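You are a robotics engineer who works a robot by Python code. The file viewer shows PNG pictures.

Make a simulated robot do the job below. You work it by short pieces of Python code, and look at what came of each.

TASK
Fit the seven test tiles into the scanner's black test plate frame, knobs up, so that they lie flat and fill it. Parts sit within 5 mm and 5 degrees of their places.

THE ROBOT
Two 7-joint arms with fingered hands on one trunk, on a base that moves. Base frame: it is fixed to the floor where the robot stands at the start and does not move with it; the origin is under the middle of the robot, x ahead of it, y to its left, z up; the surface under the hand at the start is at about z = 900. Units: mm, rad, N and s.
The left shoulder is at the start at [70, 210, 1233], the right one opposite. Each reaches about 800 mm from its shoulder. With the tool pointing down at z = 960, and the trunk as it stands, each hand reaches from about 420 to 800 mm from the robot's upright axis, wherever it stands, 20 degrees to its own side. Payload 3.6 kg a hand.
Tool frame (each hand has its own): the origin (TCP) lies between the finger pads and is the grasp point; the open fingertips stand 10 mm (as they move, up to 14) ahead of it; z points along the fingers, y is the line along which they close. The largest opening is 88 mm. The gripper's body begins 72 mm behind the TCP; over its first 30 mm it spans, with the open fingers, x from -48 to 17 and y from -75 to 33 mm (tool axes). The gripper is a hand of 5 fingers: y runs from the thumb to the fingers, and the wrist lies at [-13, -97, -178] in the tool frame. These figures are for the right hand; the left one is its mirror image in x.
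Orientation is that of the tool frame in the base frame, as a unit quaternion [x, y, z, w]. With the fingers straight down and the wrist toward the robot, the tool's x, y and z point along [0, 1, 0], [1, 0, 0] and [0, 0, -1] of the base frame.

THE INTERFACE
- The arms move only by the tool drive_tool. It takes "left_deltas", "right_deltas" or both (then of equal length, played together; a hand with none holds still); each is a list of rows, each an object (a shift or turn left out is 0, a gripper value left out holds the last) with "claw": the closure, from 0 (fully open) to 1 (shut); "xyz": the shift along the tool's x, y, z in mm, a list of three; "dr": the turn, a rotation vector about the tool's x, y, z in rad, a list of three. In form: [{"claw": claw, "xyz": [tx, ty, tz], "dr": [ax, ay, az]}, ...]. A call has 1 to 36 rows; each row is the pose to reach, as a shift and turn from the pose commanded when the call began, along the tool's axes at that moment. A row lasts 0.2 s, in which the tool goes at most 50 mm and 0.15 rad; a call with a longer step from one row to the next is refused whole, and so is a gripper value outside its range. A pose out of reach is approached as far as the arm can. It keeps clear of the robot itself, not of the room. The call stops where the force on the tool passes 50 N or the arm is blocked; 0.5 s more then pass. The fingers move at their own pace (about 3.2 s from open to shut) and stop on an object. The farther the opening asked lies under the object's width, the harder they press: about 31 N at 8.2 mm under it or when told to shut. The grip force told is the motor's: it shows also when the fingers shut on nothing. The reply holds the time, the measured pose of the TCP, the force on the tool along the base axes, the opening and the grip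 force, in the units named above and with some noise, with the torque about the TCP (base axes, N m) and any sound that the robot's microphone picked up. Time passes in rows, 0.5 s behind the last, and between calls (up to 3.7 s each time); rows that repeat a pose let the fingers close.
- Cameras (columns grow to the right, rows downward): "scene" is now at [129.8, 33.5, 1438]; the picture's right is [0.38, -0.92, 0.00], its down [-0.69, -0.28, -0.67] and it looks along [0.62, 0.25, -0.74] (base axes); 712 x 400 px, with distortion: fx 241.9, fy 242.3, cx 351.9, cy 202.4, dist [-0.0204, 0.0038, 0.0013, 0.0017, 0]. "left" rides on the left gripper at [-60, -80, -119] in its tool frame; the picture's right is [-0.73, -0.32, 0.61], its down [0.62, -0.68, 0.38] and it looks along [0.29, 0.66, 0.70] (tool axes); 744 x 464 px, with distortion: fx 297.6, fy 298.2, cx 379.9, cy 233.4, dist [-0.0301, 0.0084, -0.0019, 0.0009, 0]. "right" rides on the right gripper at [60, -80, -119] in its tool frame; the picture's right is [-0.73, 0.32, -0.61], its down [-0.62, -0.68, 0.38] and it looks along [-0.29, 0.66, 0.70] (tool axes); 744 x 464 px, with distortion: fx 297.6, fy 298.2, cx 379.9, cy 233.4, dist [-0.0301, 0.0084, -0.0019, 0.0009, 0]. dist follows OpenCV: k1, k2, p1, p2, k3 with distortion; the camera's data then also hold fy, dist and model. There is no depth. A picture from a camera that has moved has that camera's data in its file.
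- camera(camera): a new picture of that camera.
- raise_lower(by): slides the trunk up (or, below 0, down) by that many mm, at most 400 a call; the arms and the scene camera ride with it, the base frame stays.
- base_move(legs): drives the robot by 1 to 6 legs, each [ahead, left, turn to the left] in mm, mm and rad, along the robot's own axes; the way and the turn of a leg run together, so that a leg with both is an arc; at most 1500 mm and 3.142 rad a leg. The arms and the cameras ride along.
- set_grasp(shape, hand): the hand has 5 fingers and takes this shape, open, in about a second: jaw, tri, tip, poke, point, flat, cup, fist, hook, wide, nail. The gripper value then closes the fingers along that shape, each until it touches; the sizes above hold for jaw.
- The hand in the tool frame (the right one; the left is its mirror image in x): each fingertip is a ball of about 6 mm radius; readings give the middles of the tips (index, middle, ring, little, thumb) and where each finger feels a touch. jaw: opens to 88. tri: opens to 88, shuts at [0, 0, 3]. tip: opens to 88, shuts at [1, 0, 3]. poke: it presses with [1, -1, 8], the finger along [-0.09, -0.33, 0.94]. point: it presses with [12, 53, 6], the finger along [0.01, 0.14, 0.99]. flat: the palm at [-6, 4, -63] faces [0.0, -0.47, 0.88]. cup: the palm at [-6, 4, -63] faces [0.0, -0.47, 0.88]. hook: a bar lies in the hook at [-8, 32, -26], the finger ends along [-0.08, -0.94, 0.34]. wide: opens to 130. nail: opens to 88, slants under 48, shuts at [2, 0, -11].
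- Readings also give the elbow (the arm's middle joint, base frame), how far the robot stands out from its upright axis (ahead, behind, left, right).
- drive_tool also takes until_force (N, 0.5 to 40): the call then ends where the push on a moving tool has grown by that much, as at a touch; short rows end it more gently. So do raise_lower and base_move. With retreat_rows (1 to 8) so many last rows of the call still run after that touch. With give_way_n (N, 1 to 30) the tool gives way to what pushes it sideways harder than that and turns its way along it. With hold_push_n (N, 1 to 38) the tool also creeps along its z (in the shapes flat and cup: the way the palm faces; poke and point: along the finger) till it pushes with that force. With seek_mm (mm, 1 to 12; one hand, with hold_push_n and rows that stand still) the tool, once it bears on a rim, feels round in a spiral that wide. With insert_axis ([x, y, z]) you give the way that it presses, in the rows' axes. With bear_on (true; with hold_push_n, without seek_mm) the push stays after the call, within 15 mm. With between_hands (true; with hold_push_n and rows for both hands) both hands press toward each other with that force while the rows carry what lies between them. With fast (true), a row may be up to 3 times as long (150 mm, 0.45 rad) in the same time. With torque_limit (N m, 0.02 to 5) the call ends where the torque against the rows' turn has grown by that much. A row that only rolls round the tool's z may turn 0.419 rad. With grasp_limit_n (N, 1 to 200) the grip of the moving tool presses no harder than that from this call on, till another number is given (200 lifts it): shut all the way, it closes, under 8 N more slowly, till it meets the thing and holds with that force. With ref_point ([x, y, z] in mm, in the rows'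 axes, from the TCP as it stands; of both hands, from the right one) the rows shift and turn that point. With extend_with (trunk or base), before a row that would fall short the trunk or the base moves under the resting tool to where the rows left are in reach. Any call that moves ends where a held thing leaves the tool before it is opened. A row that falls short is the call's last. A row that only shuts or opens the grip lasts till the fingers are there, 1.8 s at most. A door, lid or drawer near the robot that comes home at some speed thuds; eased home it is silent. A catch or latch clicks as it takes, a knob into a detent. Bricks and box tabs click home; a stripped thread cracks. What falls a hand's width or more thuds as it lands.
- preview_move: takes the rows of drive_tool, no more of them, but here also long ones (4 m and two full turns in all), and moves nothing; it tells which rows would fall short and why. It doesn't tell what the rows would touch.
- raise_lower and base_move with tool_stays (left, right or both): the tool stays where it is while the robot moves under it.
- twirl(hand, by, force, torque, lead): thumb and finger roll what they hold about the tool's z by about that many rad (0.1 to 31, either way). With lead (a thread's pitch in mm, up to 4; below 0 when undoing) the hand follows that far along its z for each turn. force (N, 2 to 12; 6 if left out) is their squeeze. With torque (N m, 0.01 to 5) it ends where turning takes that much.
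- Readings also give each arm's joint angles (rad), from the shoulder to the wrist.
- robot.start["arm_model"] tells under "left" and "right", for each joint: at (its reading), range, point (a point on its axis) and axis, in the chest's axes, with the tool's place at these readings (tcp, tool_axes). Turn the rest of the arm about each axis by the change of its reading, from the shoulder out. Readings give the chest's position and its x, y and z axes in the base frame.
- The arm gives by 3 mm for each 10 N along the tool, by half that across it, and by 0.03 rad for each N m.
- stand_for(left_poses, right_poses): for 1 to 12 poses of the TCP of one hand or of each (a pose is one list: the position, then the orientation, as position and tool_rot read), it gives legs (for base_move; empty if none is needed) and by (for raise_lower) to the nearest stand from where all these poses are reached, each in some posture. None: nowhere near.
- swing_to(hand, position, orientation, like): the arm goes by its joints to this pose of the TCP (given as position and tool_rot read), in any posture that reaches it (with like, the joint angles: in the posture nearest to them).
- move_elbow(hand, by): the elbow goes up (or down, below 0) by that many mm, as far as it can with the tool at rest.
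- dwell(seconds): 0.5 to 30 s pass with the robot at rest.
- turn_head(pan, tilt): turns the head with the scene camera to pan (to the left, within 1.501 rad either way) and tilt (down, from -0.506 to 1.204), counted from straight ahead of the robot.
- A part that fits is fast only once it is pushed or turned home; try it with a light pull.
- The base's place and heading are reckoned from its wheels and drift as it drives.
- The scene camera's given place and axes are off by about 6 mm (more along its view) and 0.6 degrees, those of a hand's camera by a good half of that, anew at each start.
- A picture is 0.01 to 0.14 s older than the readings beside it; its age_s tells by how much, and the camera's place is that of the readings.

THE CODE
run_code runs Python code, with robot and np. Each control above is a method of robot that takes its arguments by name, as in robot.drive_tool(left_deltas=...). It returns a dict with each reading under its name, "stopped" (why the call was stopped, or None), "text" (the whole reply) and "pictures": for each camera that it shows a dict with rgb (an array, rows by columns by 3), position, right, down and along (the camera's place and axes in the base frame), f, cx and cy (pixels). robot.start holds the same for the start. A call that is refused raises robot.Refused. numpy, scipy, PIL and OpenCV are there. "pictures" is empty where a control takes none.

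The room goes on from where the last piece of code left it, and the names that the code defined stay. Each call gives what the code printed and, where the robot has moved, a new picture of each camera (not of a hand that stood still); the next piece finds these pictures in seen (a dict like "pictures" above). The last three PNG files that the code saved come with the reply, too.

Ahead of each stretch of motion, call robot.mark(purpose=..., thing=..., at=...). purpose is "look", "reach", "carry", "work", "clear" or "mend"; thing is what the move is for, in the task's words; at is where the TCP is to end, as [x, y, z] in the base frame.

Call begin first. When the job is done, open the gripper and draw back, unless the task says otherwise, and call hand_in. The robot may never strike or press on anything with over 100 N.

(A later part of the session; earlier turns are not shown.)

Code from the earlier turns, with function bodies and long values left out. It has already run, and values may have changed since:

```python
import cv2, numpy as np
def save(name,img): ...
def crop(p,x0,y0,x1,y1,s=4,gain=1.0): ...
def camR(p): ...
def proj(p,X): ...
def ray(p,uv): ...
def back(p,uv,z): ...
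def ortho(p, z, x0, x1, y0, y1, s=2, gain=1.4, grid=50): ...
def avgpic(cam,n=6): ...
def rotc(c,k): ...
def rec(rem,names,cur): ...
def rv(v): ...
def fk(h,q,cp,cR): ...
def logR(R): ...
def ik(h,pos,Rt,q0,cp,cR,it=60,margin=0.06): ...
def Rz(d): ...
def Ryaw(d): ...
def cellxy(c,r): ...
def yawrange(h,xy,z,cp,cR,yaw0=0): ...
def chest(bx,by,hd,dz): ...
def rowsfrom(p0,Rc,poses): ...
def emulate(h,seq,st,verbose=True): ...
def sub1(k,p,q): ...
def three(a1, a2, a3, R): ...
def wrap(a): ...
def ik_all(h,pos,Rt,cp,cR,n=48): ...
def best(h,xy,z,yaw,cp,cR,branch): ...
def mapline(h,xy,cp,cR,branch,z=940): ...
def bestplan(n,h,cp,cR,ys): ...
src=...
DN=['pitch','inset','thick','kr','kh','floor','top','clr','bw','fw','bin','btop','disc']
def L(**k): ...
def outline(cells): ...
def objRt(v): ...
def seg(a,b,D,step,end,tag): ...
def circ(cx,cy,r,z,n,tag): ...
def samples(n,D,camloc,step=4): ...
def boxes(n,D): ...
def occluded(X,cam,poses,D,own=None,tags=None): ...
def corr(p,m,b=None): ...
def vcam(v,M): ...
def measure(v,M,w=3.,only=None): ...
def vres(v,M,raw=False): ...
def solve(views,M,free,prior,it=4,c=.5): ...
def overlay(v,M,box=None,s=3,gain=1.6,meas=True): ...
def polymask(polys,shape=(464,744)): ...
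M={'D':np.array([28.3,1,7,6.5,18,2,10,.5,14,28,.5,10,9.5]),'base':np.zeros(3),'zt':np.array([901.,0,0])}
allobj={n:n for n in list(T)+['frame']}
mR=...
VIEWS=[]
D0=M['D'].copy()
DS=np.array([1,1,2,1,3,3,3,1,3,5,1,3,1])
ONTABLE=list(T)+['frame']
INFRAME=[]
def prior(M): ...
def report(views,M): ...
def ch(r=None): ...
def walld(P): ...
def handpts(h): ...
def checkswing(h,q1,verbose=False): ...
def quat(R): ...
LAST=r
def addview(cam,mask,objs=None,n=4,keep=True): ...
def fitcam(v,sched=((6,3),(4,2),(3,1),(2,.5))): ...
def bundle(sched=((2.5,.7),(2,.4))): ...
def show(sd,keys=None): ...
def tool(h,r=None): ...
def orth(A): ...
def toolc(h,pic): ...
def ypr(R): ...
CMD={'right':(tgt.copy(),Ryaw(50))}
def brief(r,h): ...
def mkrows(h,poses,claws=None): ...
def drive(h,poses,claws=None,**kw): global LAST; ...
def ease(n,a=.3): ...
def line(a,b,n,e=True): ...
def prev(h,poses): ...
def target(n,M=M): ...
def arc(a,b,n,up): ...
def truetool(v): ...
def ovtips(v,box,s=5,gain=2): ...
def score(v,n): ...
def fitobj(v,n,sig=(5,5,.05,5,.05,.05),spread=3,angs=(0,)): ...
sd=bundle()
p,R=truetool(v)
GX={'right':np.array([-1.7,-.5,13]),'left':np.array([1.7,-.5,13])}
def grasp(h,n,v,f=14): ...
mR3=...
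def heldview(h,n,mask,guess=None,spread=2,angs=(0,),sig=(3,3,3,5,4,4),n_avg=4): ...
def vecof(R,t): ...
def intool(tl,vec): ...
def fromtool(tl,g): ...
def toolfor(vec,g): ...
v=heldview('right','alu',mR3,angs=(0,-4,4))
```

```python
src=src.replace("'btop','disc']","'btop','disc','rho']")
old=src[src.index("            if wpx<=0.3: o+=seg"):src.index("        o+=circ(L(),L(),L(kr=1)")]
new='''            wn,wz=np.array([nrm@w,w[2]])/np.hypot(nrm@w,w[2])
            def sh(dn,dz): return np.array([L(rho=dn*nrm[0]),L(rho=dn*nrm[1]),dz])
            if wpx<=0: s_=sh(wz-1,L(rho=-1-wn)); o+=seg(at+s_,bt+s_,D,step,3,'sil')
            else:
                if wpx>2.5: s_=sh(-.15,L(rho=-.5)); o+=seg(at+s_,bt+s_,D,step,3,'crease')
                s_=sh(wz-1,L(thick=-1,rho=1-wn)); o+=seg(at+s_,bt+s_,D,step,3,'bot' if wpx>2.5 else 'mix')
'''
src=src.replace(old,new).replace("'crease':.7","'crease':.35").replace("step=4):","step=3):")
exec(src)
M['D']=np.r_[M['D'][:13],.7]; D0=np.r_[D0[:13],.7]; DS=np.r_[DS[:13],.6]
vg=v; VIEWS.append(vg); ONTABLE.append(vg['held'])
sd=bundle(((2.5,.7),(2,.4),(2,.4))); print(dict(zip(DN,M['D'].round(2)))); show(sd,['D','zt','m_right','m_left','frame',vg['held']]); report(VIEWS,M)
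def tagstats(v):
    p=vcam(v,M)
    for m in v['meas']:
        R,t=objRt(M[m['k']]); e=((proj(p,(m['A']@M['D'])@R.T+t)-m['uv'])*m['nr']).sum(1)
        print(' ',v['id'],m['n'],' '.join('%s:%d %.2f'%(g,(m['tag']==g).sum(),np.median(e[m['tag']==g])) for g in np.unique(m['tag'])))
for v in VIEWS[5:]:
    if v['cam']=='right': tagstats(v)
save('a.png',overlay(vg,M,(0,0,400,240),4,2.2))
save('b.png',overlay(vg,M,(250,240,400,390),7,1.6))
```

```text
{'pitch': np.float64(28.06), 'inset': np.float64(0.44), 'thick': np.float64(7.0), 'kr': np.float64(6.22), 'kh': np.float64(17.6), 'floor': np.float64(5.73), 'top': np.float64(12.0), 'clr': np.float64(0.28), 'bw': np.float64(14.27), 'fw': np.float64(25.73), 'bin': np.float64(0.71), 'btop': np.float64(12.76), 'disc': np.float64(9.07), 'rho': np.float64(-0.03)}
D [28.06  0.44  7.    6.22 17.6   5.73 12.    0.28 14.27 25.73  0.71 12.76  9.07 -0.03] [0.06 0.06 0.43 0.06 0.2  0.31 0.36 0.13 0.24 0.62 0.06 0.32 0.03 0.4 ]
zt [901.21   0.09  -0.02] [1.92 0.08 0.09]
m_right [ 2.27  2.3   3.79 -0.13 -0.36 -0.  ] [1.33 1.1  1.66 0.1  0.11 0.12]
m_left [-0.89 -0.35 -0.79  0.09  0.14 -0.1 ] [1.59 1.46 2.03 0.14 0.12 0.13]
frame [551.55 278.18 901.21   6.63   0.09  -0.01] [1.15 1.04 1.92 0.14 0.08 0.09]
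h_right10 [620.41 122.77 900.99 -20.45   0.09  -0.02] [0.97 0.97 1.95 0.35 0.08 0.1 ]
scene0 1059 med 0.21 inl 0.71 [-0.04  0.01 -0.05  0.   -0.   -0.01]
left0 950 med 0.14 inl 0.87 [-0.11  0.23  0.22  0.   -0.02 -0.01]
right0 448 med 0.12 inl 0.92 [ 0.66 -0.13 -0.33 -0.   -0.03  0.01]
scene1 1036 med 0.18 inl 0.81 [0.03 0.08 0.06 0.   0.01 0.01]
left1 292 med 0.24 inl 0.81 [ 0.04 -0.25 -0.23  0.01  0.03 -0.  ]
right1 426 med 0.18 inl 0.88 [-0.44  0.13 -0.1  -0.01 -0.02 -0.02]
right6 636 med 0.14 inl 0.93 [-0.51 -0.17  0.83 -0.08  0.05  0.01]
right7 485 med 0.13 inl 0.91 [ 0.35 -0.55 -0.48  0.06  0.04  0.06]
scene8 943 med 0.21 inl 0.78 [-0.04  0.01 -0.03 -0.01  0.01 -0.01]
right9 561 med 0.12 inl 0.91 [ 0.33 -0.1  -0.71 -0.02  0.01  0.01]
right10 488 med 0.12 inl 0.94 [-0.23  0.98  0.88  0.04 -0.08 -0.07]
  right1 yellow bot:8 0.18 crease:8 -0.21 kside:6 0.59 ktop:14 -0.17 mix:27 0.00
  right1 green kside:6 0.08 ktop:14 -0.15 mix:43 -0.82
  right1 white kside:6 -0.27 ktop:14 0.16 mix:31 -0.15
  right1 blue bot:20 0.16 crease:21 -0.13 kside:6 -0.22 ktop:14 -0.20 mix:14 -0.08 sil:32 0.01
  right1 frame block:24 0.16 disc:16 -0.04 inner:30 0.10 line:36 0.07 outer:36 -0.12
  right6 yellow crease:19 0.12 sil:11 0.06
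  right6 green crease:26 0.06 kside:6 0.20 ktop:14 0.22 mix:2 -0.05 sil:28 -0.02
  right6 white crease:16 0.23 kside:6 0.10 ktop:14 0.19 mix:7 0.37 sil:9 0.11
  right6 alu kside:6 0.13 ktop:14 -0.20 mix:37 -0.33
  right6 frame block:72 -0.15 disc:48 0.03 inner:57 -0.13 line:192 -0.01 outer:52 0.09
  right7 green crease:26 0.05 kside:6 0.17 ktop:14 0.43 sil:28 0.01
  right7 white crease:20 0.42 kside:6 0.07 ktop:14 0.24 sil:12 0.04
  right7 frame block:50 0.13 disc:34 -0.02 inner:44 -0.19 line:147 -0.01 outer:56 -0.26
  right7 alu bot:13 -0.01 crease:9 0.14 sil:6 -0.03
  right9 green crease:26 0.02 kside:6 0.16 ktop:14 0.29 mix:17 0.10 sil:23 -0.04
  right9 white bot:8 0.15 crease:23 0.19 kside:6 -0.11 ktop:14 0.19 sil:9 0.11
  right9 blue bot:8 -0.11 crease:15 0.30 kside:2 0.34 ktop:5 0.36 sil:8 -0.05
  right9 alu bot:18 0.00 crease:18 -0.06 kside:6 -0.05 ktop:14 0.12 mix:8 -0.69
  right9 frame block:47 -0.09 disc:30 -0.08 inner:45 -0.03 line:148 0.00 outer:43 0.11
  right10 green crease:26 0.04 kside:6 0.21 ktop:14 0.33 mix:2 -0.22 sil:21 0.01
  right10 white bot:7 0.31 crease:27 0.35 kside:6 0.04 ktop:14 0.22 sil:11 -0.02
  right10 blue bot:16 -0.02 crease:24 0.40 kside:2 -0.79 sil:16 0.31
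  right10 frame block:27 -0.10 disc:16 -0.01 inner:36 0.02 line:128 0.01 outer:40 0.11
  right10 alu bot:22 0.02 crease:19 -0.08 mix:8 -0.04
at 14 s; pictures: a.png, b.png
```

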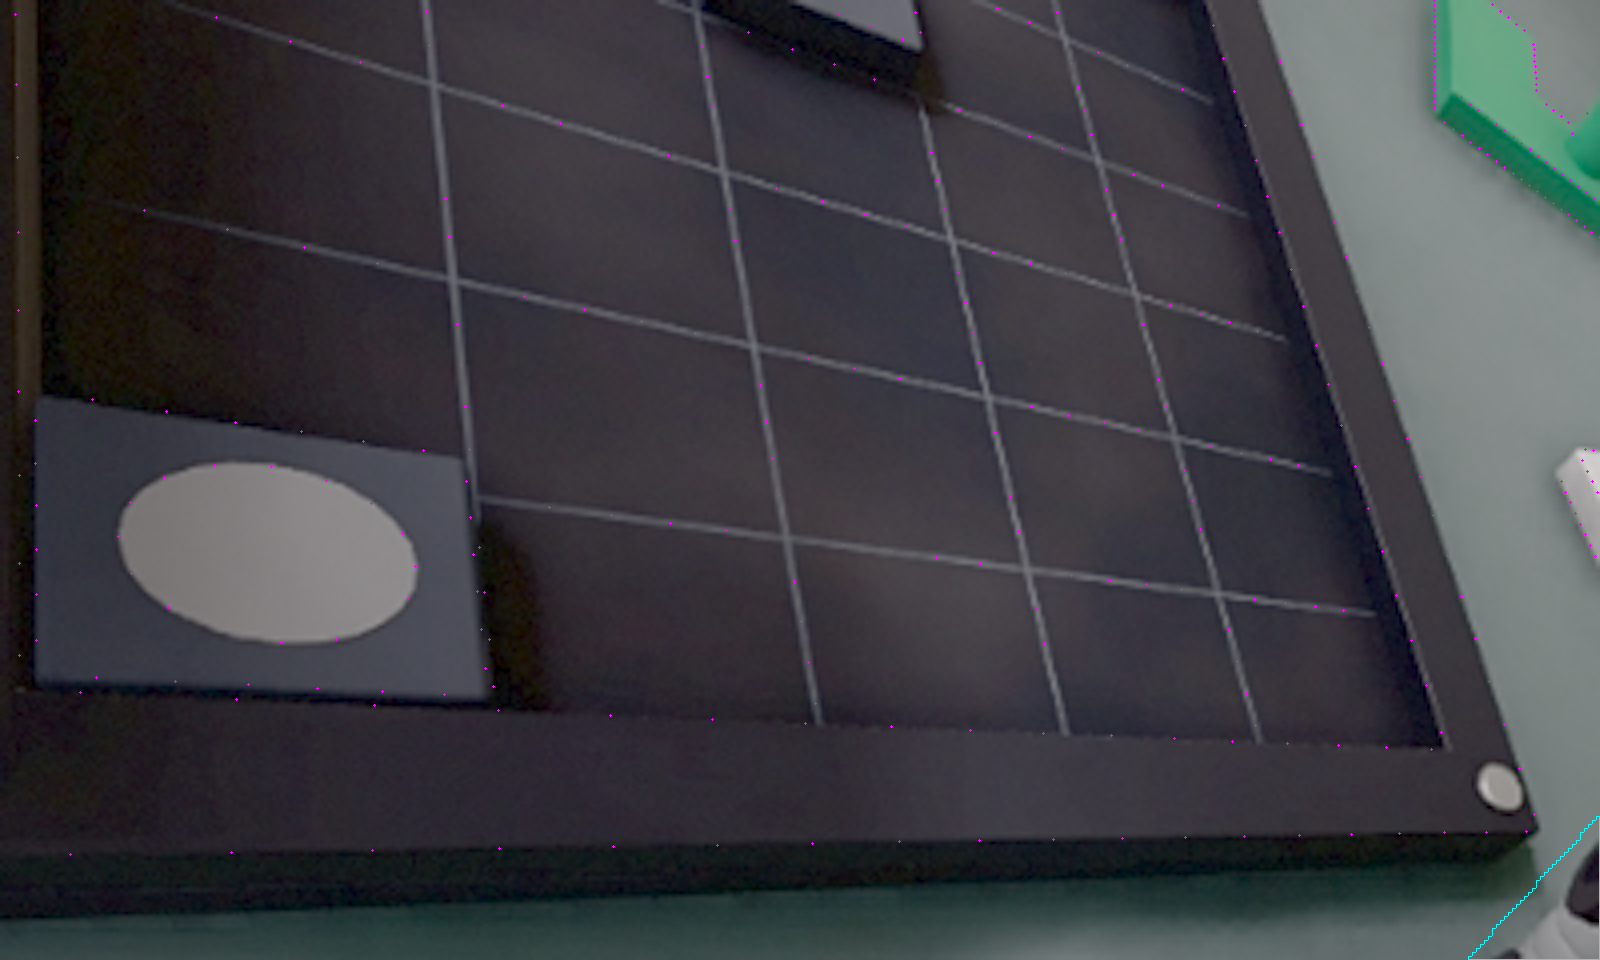

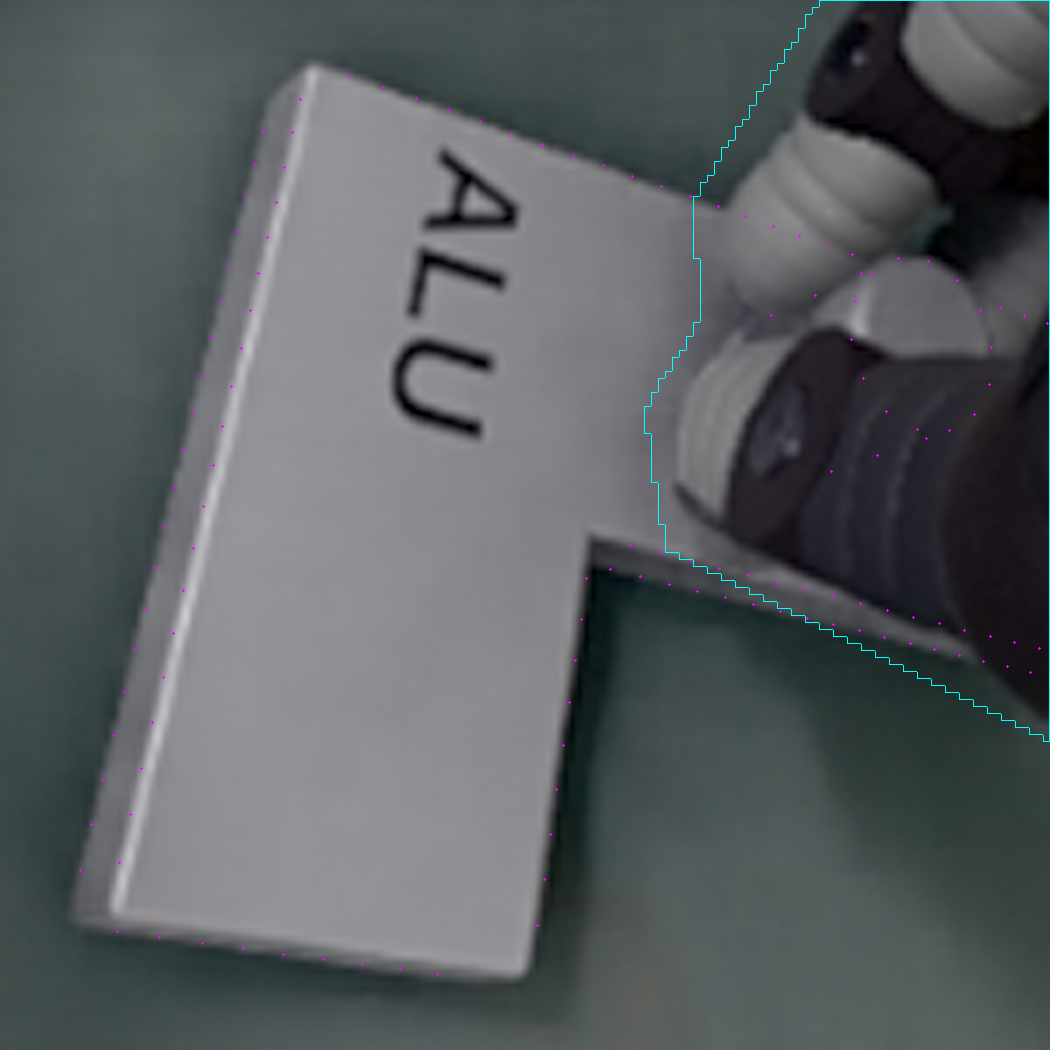

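```python
src=src.replace("t1=(lo+.05-x)/d; t2=(hi-.05-x)/d","sk=.5 if (n==own and n in T) else .05; t1=(lo+sk-x)/d; t2=(hi-sk-x)/d")
exec(src)
M['D'][13]=.6
sd=bundle(((2.5,.7),(2,.4),(2,.4))); print({k:float(x) for k,x in zip(DN,M['D'].round(2))}); show(sd,['D','zt','m_right','m_left','frame',vg['held']]); report(VIEWS,M)
for v in VIEWS[5:]:
    if v['cam']=='right': tagstats(v)
```

```text
{'pitch': 28.03, 'inset': 0.43, 'thick': 7.93, 'kr': 6.24, 'kh': 17.25, 'floor': 6.34, 'top': 12.59, 'clr': 0.29, 'bw': 14.29, 'fw': 25.74, 'bin': 0.72, 'btop': 13.35, 'disc': 9.06, 'rho': 0.72}
D [28.03  0.43  7.93  6.24 17.25  6.34 12.59  0.29 14.29 25.74  0.72 13.35  9.06  0.72] [0.06 0.04 0.25 0.06 0.16 0.17 0.25 0.13 0.24 0.62 0.06 0.18 0.03 0.27]
zt [900.68   0.06  -0.01] [1.88 0.08 0.09]
m_right [ 2.49  2.23  4.06 -0.12 -0.38 -0.04] [1.31 1.09 1.65 0.1  0.1  0.11]
m_left [-0.93 -0.54 -0.63  0.07  0.17 -0.1 ] [1.56 1.44 2.01 0.13 0.11 0.13]
frame [551.73 278.08 900.68   6.67   0.07  -0.  ] [1.13 1.03 1.88 0.14 0.08 0.09]
h_right10 [620.54 122.8  900.54 -20.53   0.06  -0.01] [0.95 0.94 1.91 0.28 0.08 0.09]
scene0 1235 med 0.17 inl 0.74 [-0.14 -0.   -0.1   0.01 -0.    0.01]
left0 1069 med 0.14 inl 0.88 [-0.14  0.22  0.19 -0.01 -0.02 -0.03]
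right0 556 med 0.10 inl 0.94 [ 0.84 -0.16 -0.36  0.   -0.07  0.01]
scene1 1246 med 0.14 inl 0.84 [ 0.06  0.12  0.1  -0.    0.01 -0.01]
left1 404 med 0.16 inl 0.85 [ 0.08 -0.26 -0.2   0.01  0.04  0.02]
right1 548 med 0.12 inl 0.89 [-0.54  0.15 -0.13 -0.02 -0.04 -0.03]
right6 774 med 0.13 inl 0.94 [-0.56 -0.21  0.93 -0.09  0.07  0.02]
right7 587 med 0.14 inl 0.92 [ 0.36 -0.53 -0.49  0.06  0.06  0.07]
scene8 1129 med 0.17 inl 0.80 [ 0.02 -0.02 -0.02 -0.01  0.01 -0.01]
right9 693 med 0.14 inl 0.92 [ 0.33 -0.08 -0.7  -0.02  0.01  0.  ]
right10 612 med 0.13 inl 0.94 [-0.25  0.99  0.84  0.05 -0.07 -0.07]
  right1 yellow bot:8 0.13 crease:8 -0.11 kside:6 0.32 ktop:14 -0.01 mix:28 0.06 sil:33 -0.00
  right1 green kside:6 -0.05 ktop:14 -0.22 mix:43 -0.90 sil:41 0.05
  right1 white kside:6 -0.23 ktop:14 0.06 mix:31 -0.03 sil:30 0.01
  right1 blue bot:20 0.16 crease:21 -0.03 kside:6 -0.21 ktop:14 -0.05 mix:14 -0.12 sil:49 0.03
  right1 frame block:24 0.19 disc:16 -0.02 inner:30 0.12 line:36 0.10 outer:36 -0.12
  right6 yellow bot:19 -0.26 crease:19 0.14 sil:11 0.01
  right6 green bot:26 0.22 crease:26 -0.02 kside:6 0.12 ktop:14 0.26 mix:17 -0.17 sil:36 -0.04
  right6 white bot:15 -0.12 crease:16 0.32 kside:6 0.02 ktop:14 0.18 mix:7 0.29 sil:29 0.04
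  right6 alu kside:6 -0.18 ktop:14 -0.13 mix:37 -0.05 sil:35 -0.02
  right6 frame block:72 -0.12 disc:48 0.02 inner:57 -0.15 line:192 -0.02 outer:52 0.07
  right7 green bot:26 0.19 crease:26 -0.04 kside:6 0.12 ktop:14 0.49 mix:17 -0.19 sil:36 0.02
  right7 white bot:18 -0.17 crease:20 0.46 kside:6 0.03 ktop:14 0.24 mix:8 -0.16 sil:37 0.01
  right7 frame block:50 0.20 disc:34 -0.02 inner:44 -0.18 line:147 -0.01 outer:56 -0.27
  right7 alu bot:13 -0.13 crease:9 0.20 sil:6 0.02
  right9 green bot:26 0.26 crease:26 -0.08 kside:6 -0.00 ktop:14 0.31 mix:17 0.15 sil:37 -0.01
  right9 white bot:24 -0.12 crease:23 0.31 kside:6 -0.22 ktop:14 0.21 sil:29 0.05
  right9 blue bot:14 -0.07 crease:15 0.46 kside:2 0.15 ktop:5 0.16 sil:24 -0.08
  right9 alu bot:19 -0.15 crease:18 -0.01 kside:6 -0.12 ktop:14 -0.02 mix:8 -0.75 sil:33 -0.05
  right9 frame block:47 -0.14 disc:30 -0.08 inner:45 -0.06 line:148 -0.00 outer:43 0.08
  right10 green bot:26 0.32 crease:26 -0.09 kside:6 0.04 ktop:14 0.39 mix:14 -0.19 sil:31 0.02
  right10 white bot:25 -0.10 crease:27 0.45 kside:6 -0.10 ktop:14 0.18 sil:36 -0.02
  right10 blue bot:23 0.03 crease:24 0.55 kside:2 -0.93 sil:24 0.16
  right10 frame block:27 -0.12 disc:16 -0.01 inner:36 0.01 line:128 0.01 outer:40 0.09
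  right10 alu bot:22 -0.15 crease:19 -0.07 mix:8 -0.12 sil:18 -0.07
at 14 s; pictures: none, as the robot has not moved
```

```python
def ss(t,a,b): u=np.clip((t-a)/(b-a),0,1); return u*u*(3-2*u)
def trap(t,a,b,f=.25):
    u=np.clip((t-a)/(b-a),0,1); vm=1/(1-f)
    return vm*u*u/(2*f) if u<f else (1-vm*(1-u)**2/(2*f) if u>1-f else vm*(u-f/2))
def hop(a,b,dyaw,ztop,n,nup=5,ndn=5,lag0=2.5,lag1=2,bulge=(0,0)):
    Re=b[1]@(Rz(dyaw)@a[1]).T; w=logR(Re); out=[]
    for i in range(1,n+1):
        s=trap(i,lag0,n-lag1); p=a[0]+(b[0]-a[0])*s; p[:2]+=np.array(bulge)*np.sin(np.pi*s)
        p[2]=a[0][2]+(ztop-a[0][2])*ss(i,0,nup)+(b[0][2]-ztop)*ss(i,n-ndn,n)
        out.append((p,rv(w*s)@Rz(dyaw*s)@a[1]))
    return out
def cmdfor(h,v,want):
    p,R=truetool(v); return (CMD[h][0]+want[0]-p, want[1]@R.T@CMD[h][1])
G=intool(truetool(vg),M[vg['held']])
tp=target('alu'); want=toolfor(tp+[0,0,12,0,0,0],G); print(tp,want[0],ypr(want[1]))
b=(want[0]+CMD['right'][0]-truetool(vg)[0],Ryaw(ypr(want[1])[0]+.1))
path=hop(CMD['right'],b,27,955,15)
pr=prev('right',path)
if 'every row is in reach' in pr:
    robot.mark(purpose='carry',thing='ALU test tile',at=(b[0]-[0,0,12]).round(1).tolist())
    r=drive('right',path)
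```

```text
[541.96 361.6  907.12   6.67   0.07  -0.  ] [538.81 363.35 939.51] [77.05 -0.13 -0.1 ]
every row is in reach
t=18.7 stopped=None pos=[538.4, 364.5, 939.3] F=[-0.5, -0.9, -0.3] Tq=[0.03, 0.01, 0.01] w=0.0 gf=14.0
  q=[1.597, 0.318, -1.969, 1.854, 1.155, -0.59, 0.524] tips=[[5.9, -0.9, 2.5], [-9.3, 6.5, 4.6], [-22.8, -1.2, 1.5], [-35.9, 0.2, -10.3], [2.6, -7.1, 2.0]]
  right_touch: [None, [-8.3, 3.9, 5.1], None, None, [0.6, -4.0, 2.4]]
  right joints allow a turn about the tool's z of: [2.094, -0.175]
at 19 s; pictures: scene, right
```

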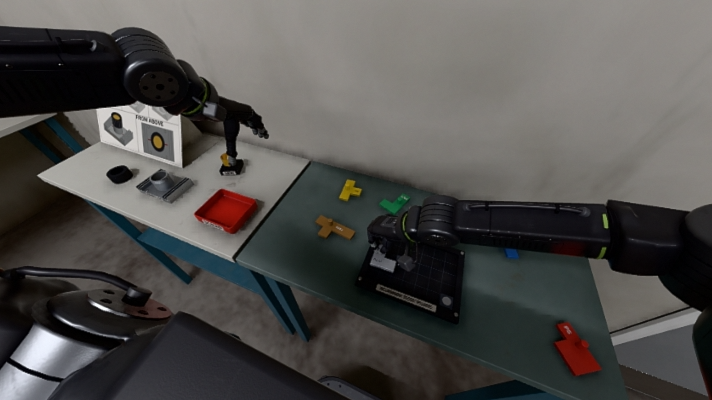

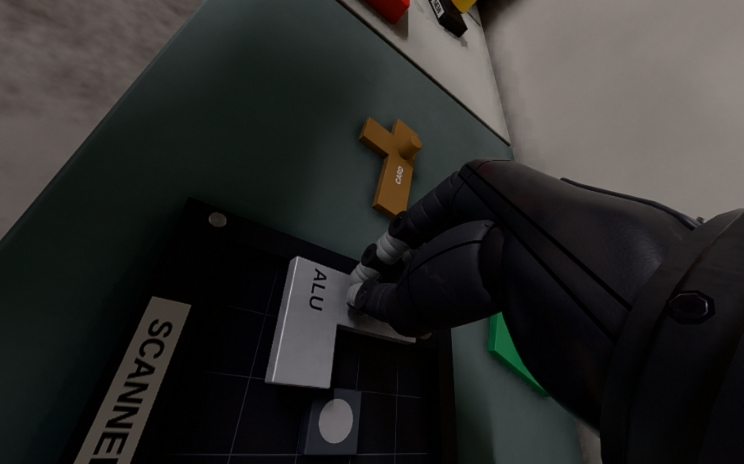

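```python
mR3=polymask([[(343,300),(348,272),(364,243),(395,210),(470,150),(744,190),(744,464),(590,464),(550,395),(502,322),(440,338),(405,340),(380,325),(347,313)]])
v=heldview('right','alu',mR3,guess=G,angs=(0,-4,4),sig=(3,3,2,5,5,5))
def relframe(n,vec):
    R,t=objRt(M['frame']); tp=target(n); d=R.T@(vec[:3]-tp[:3]); tl=R.T@np.r_[vec[4:]-tp[4:],0]
    return np.r_[d,(vec[3]-tp[3]+180)%360-180,tl[:2]]
print('rel',relframe('alu',M[v['held']])); tagstats(v)
save('a.png',ovtips(v,(170,190,500,464),4))
```

```text
right11 327 med 0.15 inl 0.89 [-0.97 -1.31  0.56 -0.01  0.04 -0.06]
h_right11 scores [45, 43, 38, 37, 37, 36, 29, 29, 29, 28, 28, 28, 28, 27, 24, 23, 22, 22, 18, 18, 15, 14, 13, 8, 7, 7, 7] moved [ 1.53 -2.87 -1.49  1.09 -1.5   4.36] sd [0.35 0.22 0.6  0.38 0.82 0.84]
tile [542.89 359.73 917.46   7.67  -1.22   4.64] knob base in tool [-6.05 -3.14 14.91] axis [ -4.05   2.27 -57.11] relyaw -69.28
tool [538.32 364.28 939.37] [76.95  0.08  0.19] cmd [538.56 364.07 939.66] [77.15  0.    0.  ]
rel [ 1.96  0.71 10.35  0.99 -4.77 -0.74]
  right11 green bot:31 0.31 crease:33 -0.06
  right11 tan bot:30 -0.05 crease:29 0.05 kside:6 0.21 ktop:14 -0.04 mix:13 -0.07 sil:38 0.01
  right11 frame block:25 -0.13 disc:16 -0.06 inner:12 0.70 line:55 0.01 outer:23 0.29
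  right11 alu bot:33 -0.01 crease:34 0.08 mix:8 -1.12 sil:17 -0.01
at 19 s; pictures: a.png
```

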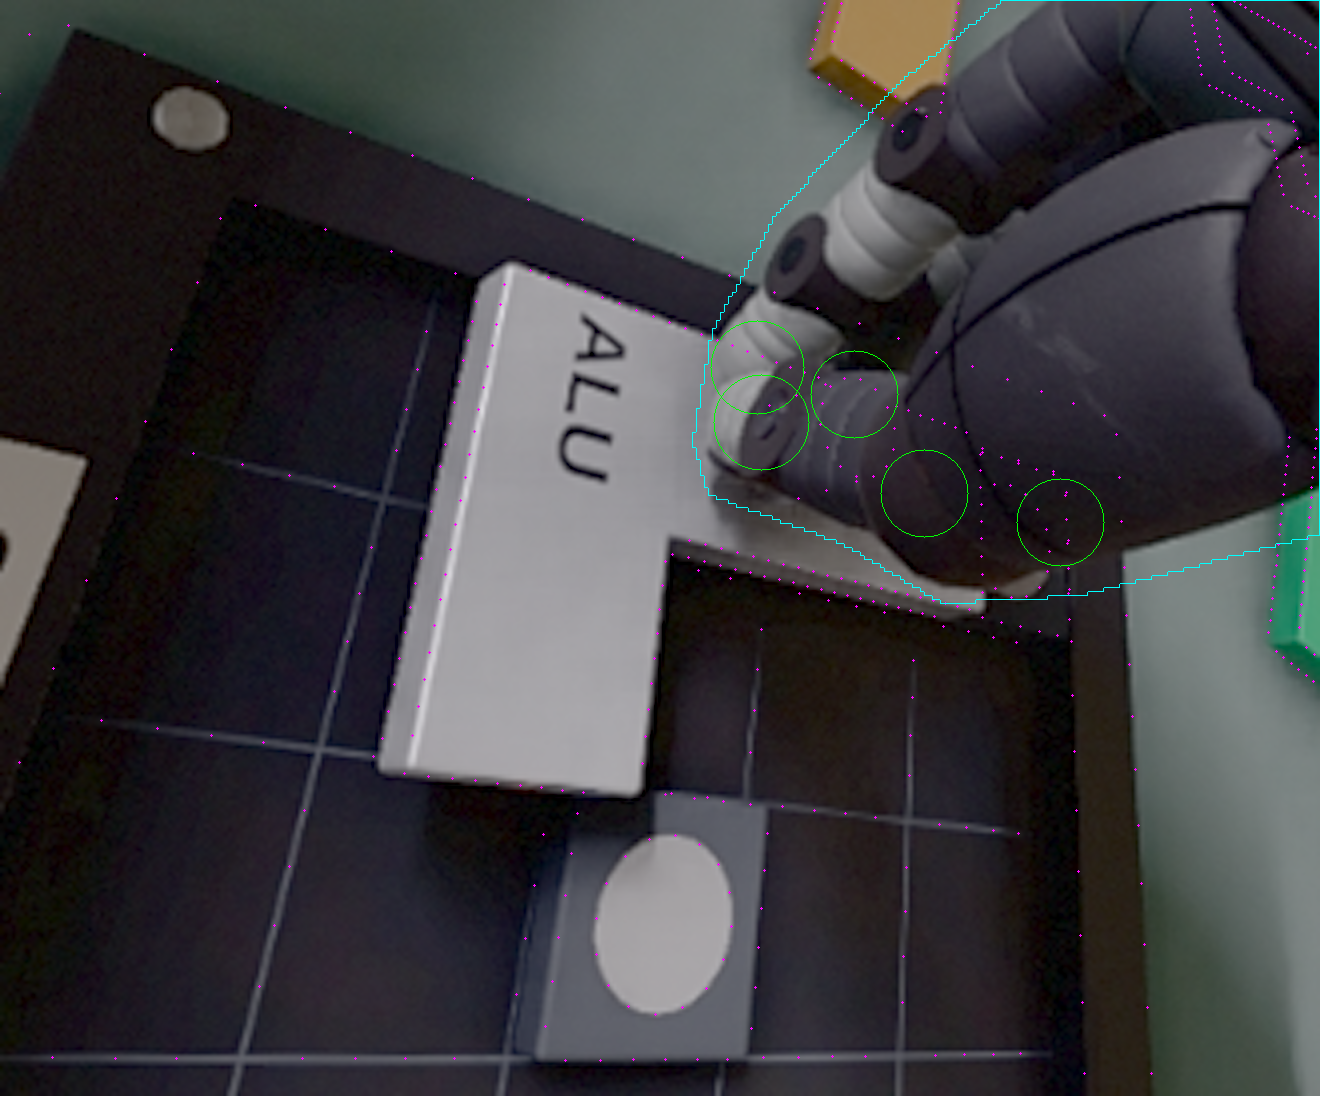

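```python
def offtarget(n,off):
    R,t=objRt(M['frame']); tp=target(n); return tp+np.r_[R@np.array(off[:3],float),off[3] if len(off)>3 else 0,0,0]
def cmdtile(h,n,v,off): return cmdfor(h,v,toolfor(offtarget(n,off),v['inhand']))
b1=cmdtile('right','alu',v,[.7,-.7,9.5]); b2=cmdtile('right','alu',v,[.7,-.7,.5])
path=line(CMD['right'],b1,3,False)+line(b1,b2,4)
r=drive('right',path,until_force=3)
G=v['inhand']
v=heldview('right','alu',mR3,guess=G,angs=(0,),sig=(3,3,2,5,5,5)); print('rel',relframe('alu',M[v['held']]))
save('a.png',ovtips(v,(170,190,500,464),4))
```

```text
t=20.8 stopped=None pos=[536.5, 365.9, 929.5] F=[0.0, 0.1, -0.9] Tq=[0.06, -0.01, 0.0] w=0.0 gf=14.3
  q=[1.531, 0.332, -1.944, 1.904, 0.901, -0.651, 0.672] tips=[[5.9, -0.9, 2.5], [-9.3, 6.5, 4.6], [-23.2, -1.0, 0.0], [-35.9, 0.2, -10.3], [1.9, -6.5, 1.6]]
  right_touch: [None, [-9.6, 3.6, 5.6], None, None, [0.8, -4.1, 2.1]]
  right joints allow a turn about the tool's z of: [2.094, -0.175]
right12 309 med 0.21 inl 0.86 [-0.05  0.63 -0.47  0.05  0.06 -0.04]
h_right12 scores [42, 42, 37, 37, 36, 34, 25, 11, 10] moved [ 0.04  0.3  -0.49  0.19 -0.42  0.49] sd [0.36 0.22 0.55 0.4  0.82 0.81]
tile [541.55 361.71 907.51   6.99  -0.65   0.39] knob base in tool [-6.03 -2.8  15.42] axis [ -4.42   2.8  -57.06] relyaw -69.11
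tool [535.2  365.69 929.54] [76.11  1.01 -4.58] cmd [535.32 364.79 929.47] [76.15  1.21 -4.67]
rel [-0.16 -0.4   0.4   0.32 -0.47 -0.67]
at 21 s; pictures: scene, right, a.png
```

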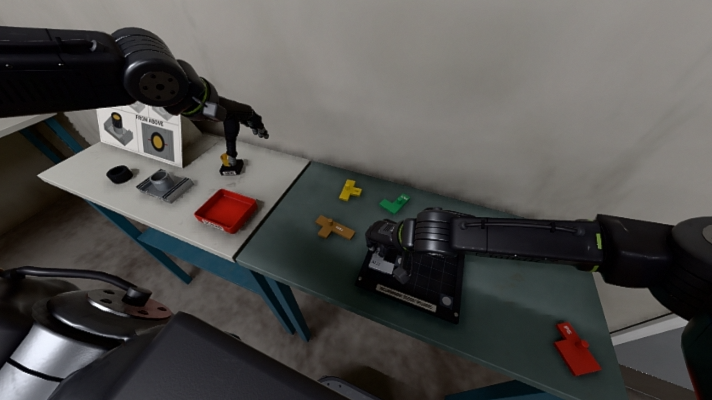

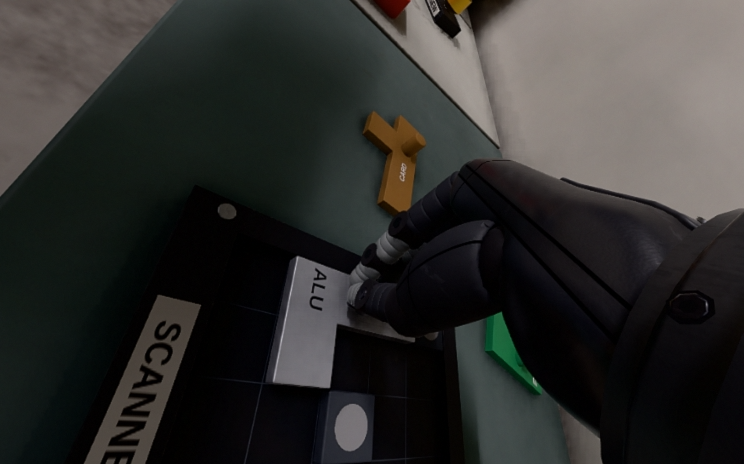

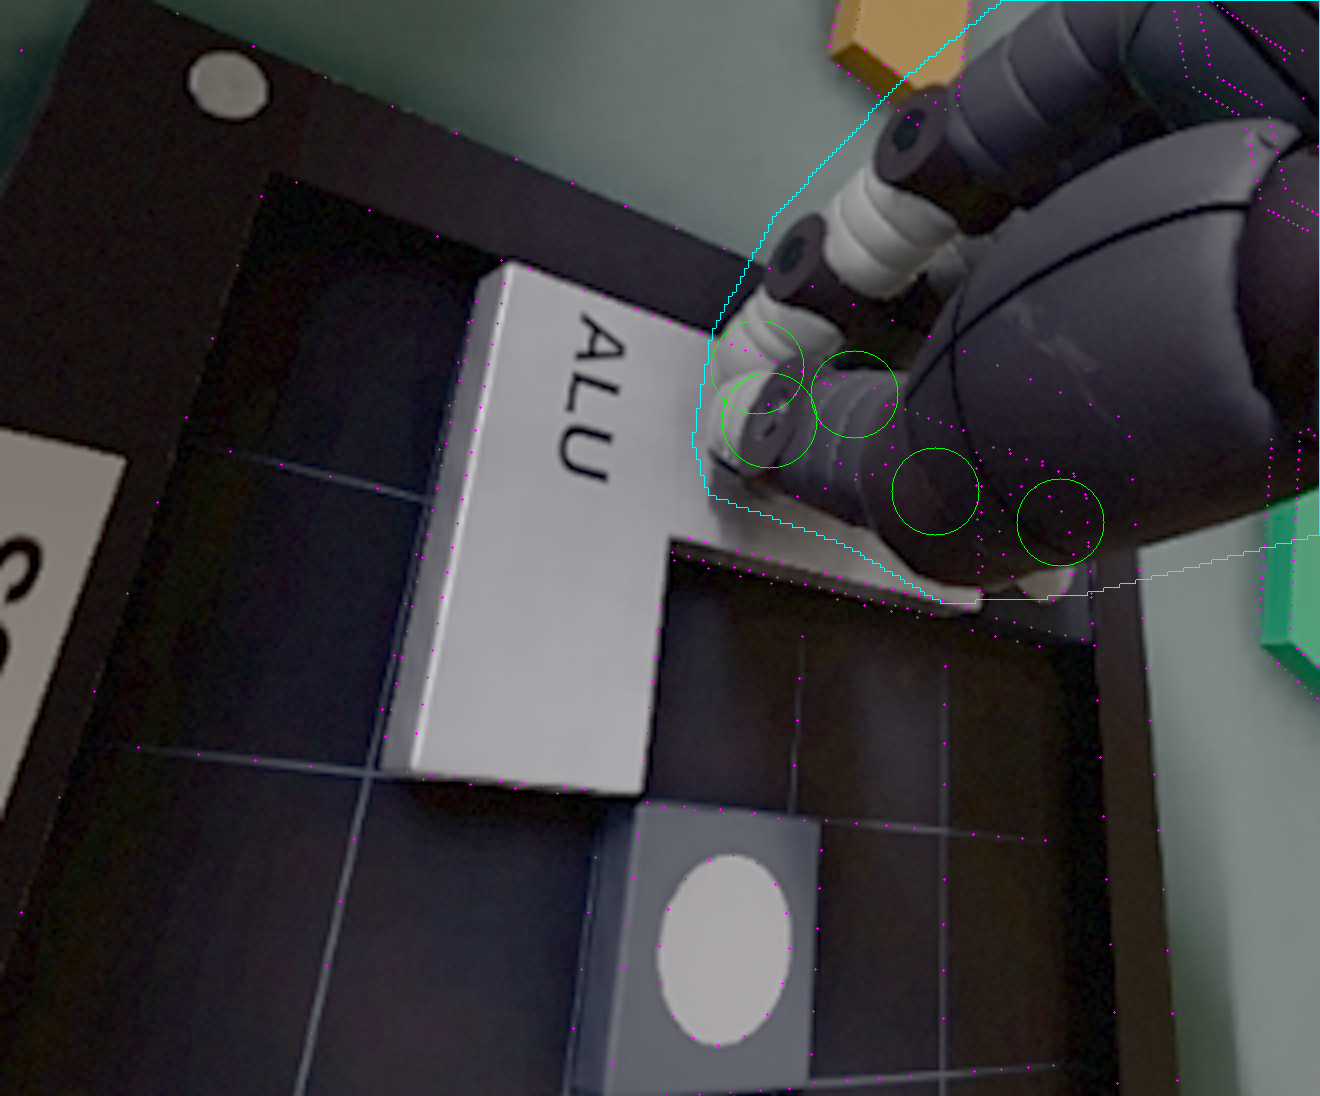

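```python
def release(h,n,dz=-.6,dxy=(0,0),up=24,claw=.68,nopen=1):
    a=(CMD[h][0]+[*dxy,dz],CMD[h][1]); b=(a[0]+[0,0,up],Ryaw(ypr(a[1])[0]))
    robot.mark(purpose='clear',thing=n+' test tile',at=b[0].round(1).tolist())
    path=[a]+[a]*nopen+line(a,b,5)
    rows=mkrows(h,path,claw); del rows[0]['claw']
    global LAST
    r=robot.drive_tool(**{h+'_deltas':rows}); LAST=r; CMD[h]=b; brief(r,h); return r
M['alu_in']=M[v['held']].copy(); vlast=v
r=release('right','ALU',nopen=2)
```

```text
t=23.5 stopped=None pos=[534.7, 364.0, 953.1] F=[-0.4, -1.2, 1.4] Tq=[-0.01, 0.01, 0.01] w=28.8 gf=0.1
  q=[1.63, 0.319, -1.96, 1.888, 1.14, -0.614, 0.579] tips=[[4.7, 19.4, 3.5], [-10.0, 19.7, 2.8], [-22.6, 20.3, -0.6], [-35.7, 21.8, -9.6], [-0.2, -21.1, 1.7]]
  right joints allow a turn about the tool's z of: [2.094, -0.175]
at 24 s; pictures: scene, right
```

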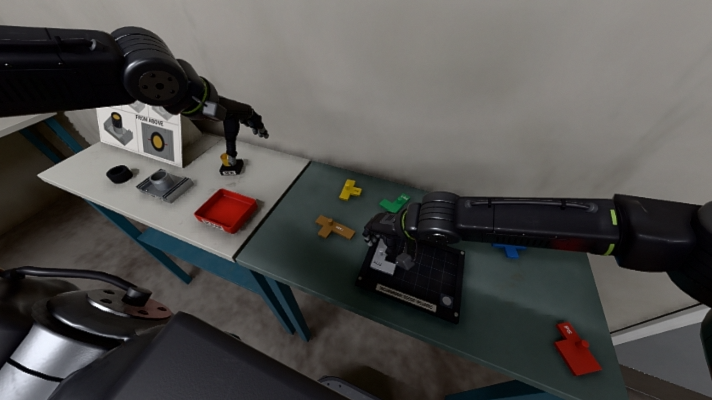

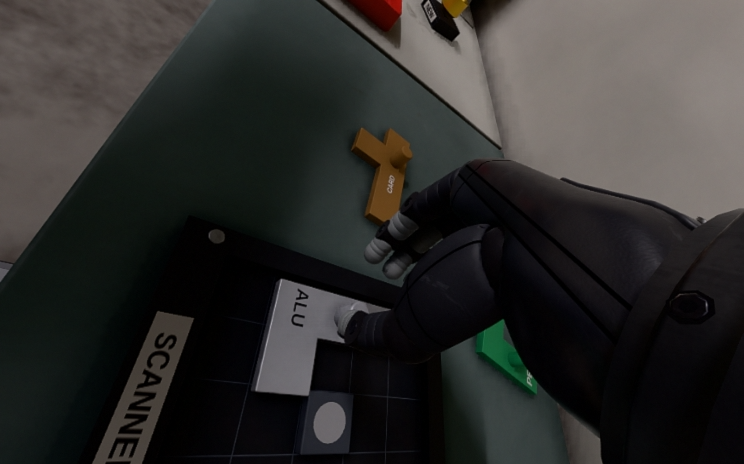

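```python
mR2=polymask([[(333,315),(350,304),(385,305),(400,285),(360,262),(365,235),(410,185),(470,150),(744,190),(744,464),(590,464),(540,385),(502,323),(415,370),(335,348)]])
def placedview(h,n,mask):
    k=n+'_in'; allobj[n]=k; tp=target(n); M[k][[2,4,5]]=tp[[2,4,5]]
    if k not in INFRAME: INFRAME.append(k)
    v=addview(h,mask,{a:b for a,b in allobj.items() if a!=n}); fitcam(v); v['objs'][n]=k
    fitobj(v,n,spread=1.5); sd=bundle(((2,.4),)); report([v],M)
    for a,b in allobj.items():
        if b in INFRAME: print(a,relframe(a,M[b]))
    return v,sd
v,sd=placedview('right','alu',mR2); show(sd,['D','zt','m_right','frame']); tagstats(v)
save('a.png',overlay(v,M,(170,200,470,464),4,2))
```

```text
alu_in scores [43, 43, 43, 37, 37, 37, 37, 37, 37] moved [ 1.61 -3.74 -0.   -0.39  0.   -0.  ] sd [0.11 0.08 0.05 0.19 0.05 0.05]
right13 408 med 0.13 inl 0.88 [-0.13  0.11  0.51  0.06  0.06  0.02]
alu [ 3.62  0.74 -0.02 -0.07  0.01 -0.01]
D [28.02  0.44  7.92  6.24 17.25  6.32 12.58  0.29 14.3  25.73  0.73 13.33  9.06  0.7 ] [0.05 0.04 0.24 0.06 0.16 0.16 0.25 0.13 0.23 0.61 0.05 0.17 0.03 0.27]
zt [901.07   0.06  -0.03] [1.85 0.07 0.08]
m_right [ 2.98  2.69  4.09 -0.07 -0.37 -0.06] [1.18 0.89 1.42 0.08 0.09 0.09]
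frame [551.96 277.44 901.07   6.72   0.07  -0.02] [0.75 0.71 1.85 0.1  0.07 0.08]
  right13 green bot:24 0.47 crease:31 0.05 kside:4 0.35 sil:15 0.01
  right13 tan bot:28 -0.08 crease:28 0.04 kside:6 0.47 ktop:14 0.11 mix:13 -0.10 sil:34 -0.02
  right13 frame block:24 -0.03 disc:16 0.11 inner:20 0.90 line:45 0.05 outer:27 0.33
  right13 alu bot:17 -0.14 crease:17 -0.00 kside:3 -0.37 ktop:2 -0.58 mix:12 -0.50 sil:28 -0.02
at 24 s; pictures: a.png
```

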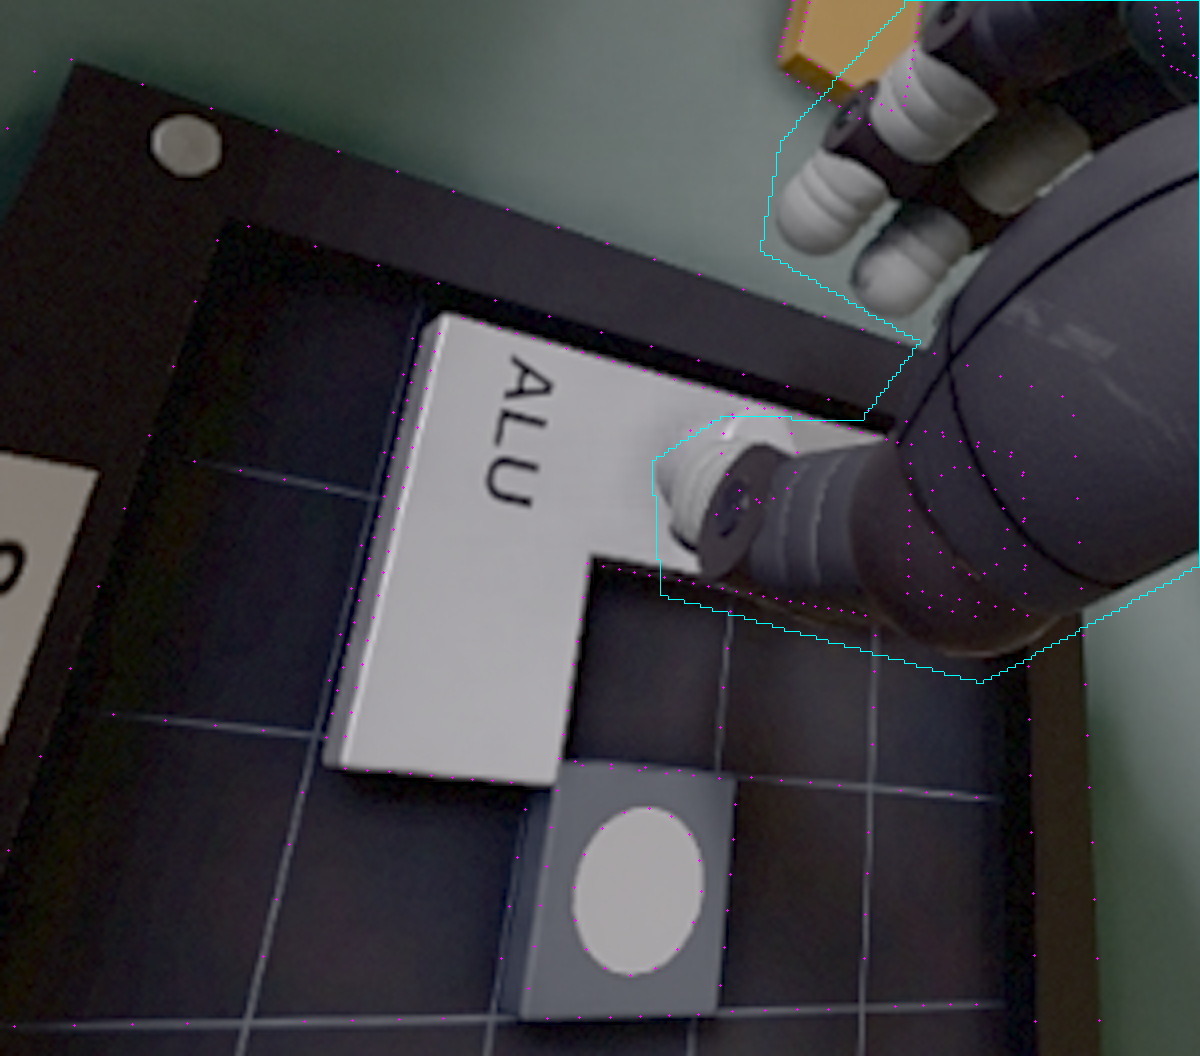

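```python
robot.mark(purpose='mend',thing='ALU test tile',at=[542,361,928])
r=robot.set_grasp(shape='tip',hand='right'); LAST=r; brief(r,'right')
```

```text
t=24.4 stopped=None pos=[534.7, 364.0, 953.2] F=[-1.0, 0.6, -0.3] Tq=[0.0, -0.02, 0.0] w=82.7 gf=0.0
  q=[1.63, 0.319, -1.96, 1.888, 1.141, -0.614, 0.579] tips=[[0.0, 48.8, 2.2], [-7.6, -2.5, -36.4], [-20.7, -6.2, -44.9], [-29.3, -6.4, -48.2], [-0.1, -50.5, 1.5]]
at 24 s; pictures: scene, right
```

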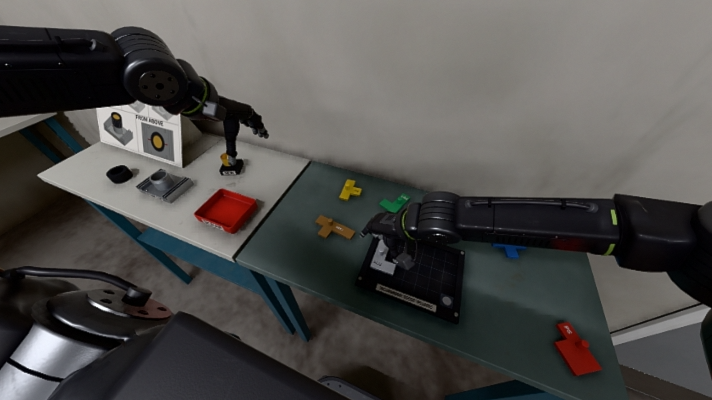

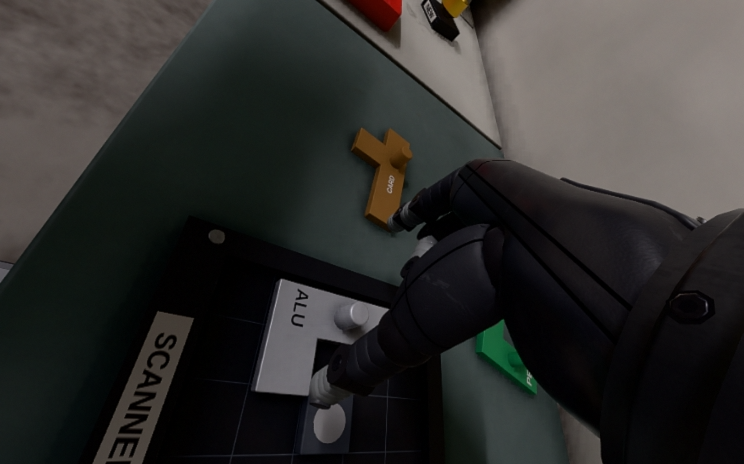

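```python
GX={'right':np.array([0,-.5,12.5]),'left':np.array([0,-.5,12.5])}
def grasp(h,n,v,f=10,k=None):
    p,R=truetool(v); d=(M[allobj[n]][:3]+[0,0,M['D'][2]])-R@GX[h]-p
    b=(CMD[h][0]+d,CMD[h][1]); print('shift',d)
    a=CMD[h]; k=k or max(4,int(abs(d[2])/5)+1); ts=ease(k)
    path=[(a[0]+d*[min(1,t*1.5),min(1,t*1.5),t],a[1]) for t in ts]
    r=drive(h,path,0.72,until_force=5)
    if r['stopped']: return r
    return drive(h,[b],1.0,grasp_limit_n=f)
v=addview('right',mR); M['e_'+v['id']]=M['e_'+VIEWS[-2]['id']].copy(); sd=bundle(((2,.4),))
r=grasp('right','alu',v,k=11)
```

```text
shift [  9.16  -7.02 -24.91]
t=28.1 stopped=None pos=[544.2, 357.9, 928.1] F=[-0.1, -0.4, -0.7] Tq=[-0.01, 0.02, 0.02] w=23.1 gf=0.1
  q=[1.581, 0.33, -1.986, 1.843, 1.117, -0.576, 0.539] tips=[[-0.4, 18.6, 3.2], [-7.0, -2.9, -39.5], [-21.3, -5.8, -46.8], [-31.2, -7.0, -51.9], [-0.6, -18.9, 3.1]]
  right joints allow a turn about the tool's z of: [2.269, -0.175]
t=29.8 stopped=None pos=[544.2, 357.9, 927.8] F=[0.2, 0.1, 0.0] Tq=[-0.04, -0.02, -0.01] w=8.4 gf=9.8
  q=[1.58, 0.33, -1.986, 1.843, 1.115, -0.576, 0.539] tips=[[1.8, 11.7, 3.6], [-8.1, -3.6, -46.3], [-20.5, -6.3, -51.4], [-30.2, -6.5, -55.8], [0.1, -9.1, 2.0]]
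  left_mean force: [0.23, 0.0, 0.05]
  right_mean force: [-0.14, -0.06, 0.09]
  right_touch: [[2.5, 6.8, 2.8], None, None, None, [0.8, -4.6, 3.3]]
  right joints allow a turn about the tool's z of: [2.269, -0.175]
at 30 s; pictures: scene, right
```

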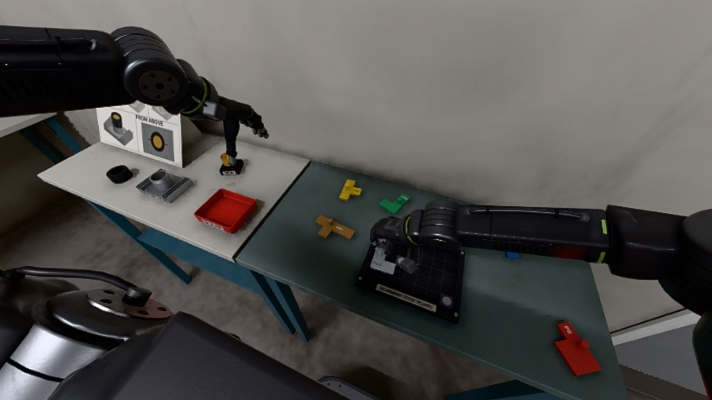

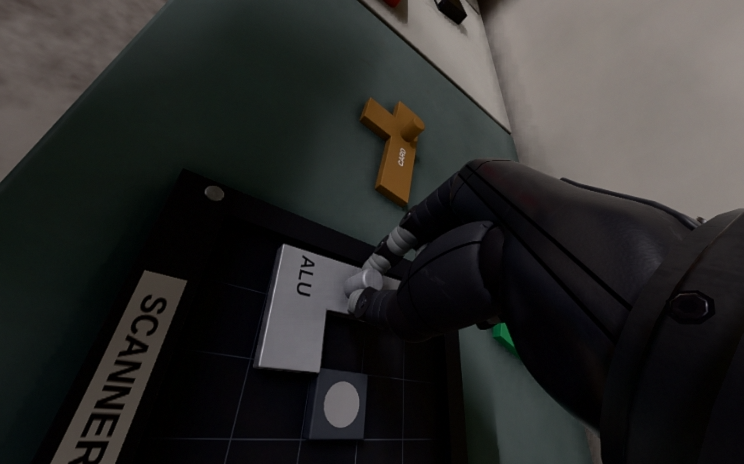

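```python
mR4=polymask([[(344,300),(352,287),(382,286),(385,272),(362,268),(372,250),(395,220),(470,150),(744,190),(744,464),(590,464),(520,360),(500,330),(470,328),(410,344),(380,332),(347,320)]])
v=heldview('right','alu',mR4,guess=intool(toolc('right',seen['right']),M['alu_in']),sig=(3,3,2,5,5,5)); print('rel',relframe('alu',M[v['held']]))
def flatfit(v,n,ref):
    k=v['held']; M[k][[2,4,5]]=ref[[2,4,5]]; fitobj(v,n,spread=1); v['inhand']=intool(truetool(v),M[k])
    print('flat: knob base in tool',v['inhand'][1]+v['inhand'][0]@[0,0,8],'tile',M[k],'rel',relframe(n,M[k]))
flatfit(v,'alu',target('alu'))
save('a.png',ovtips(v,(230,200,470,444),4))
```

```text
right15 290 med 0.17 inl 0.89 [-0.48  0.57  0.15 -0.03  0.02 -0.07]
h_right15 scores [43, 43, 42, 32, 32, 32, 27, 27, 12] moved [-1.    1.46 -0.15  1.52 -1.4  -0.09] sd [0.29 0.3  0.55 0.4  0.83 0.85]
tile [542.4  358.2  906.82   8.22  -1.39  -0.19] knob base in tool [ 1.64  0.43 14.36] axis [  0.28   1.34 -57.28] relyaw -67.88
tool [543.8  357.56 928.18] [76.1  -0.02 -0.24] cmd [544.48 357.77 927.96] [76.15  0.    0.  ]
rel [ 2.58 -0.1  -0.77  1.5  -0.01 -1.47]
h_right15 scores [41, 41, 41, 41, 41, 41, 41, 41, 41] moved [-0.17 -0.24 -0.    0.37 -0.    0.  ] sd [0.11 0.1  0.05 0.21 0.05 0.05]
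flat: knob base in tool [ 1.67 -0.01 12.58] tile [542.23 357.96 907.59   8.58   0.07  -0.03] rel [ 2.79 -0.29  0.    1.87 -0.   -0.  ]
at 30 s; pictures: a.png
```

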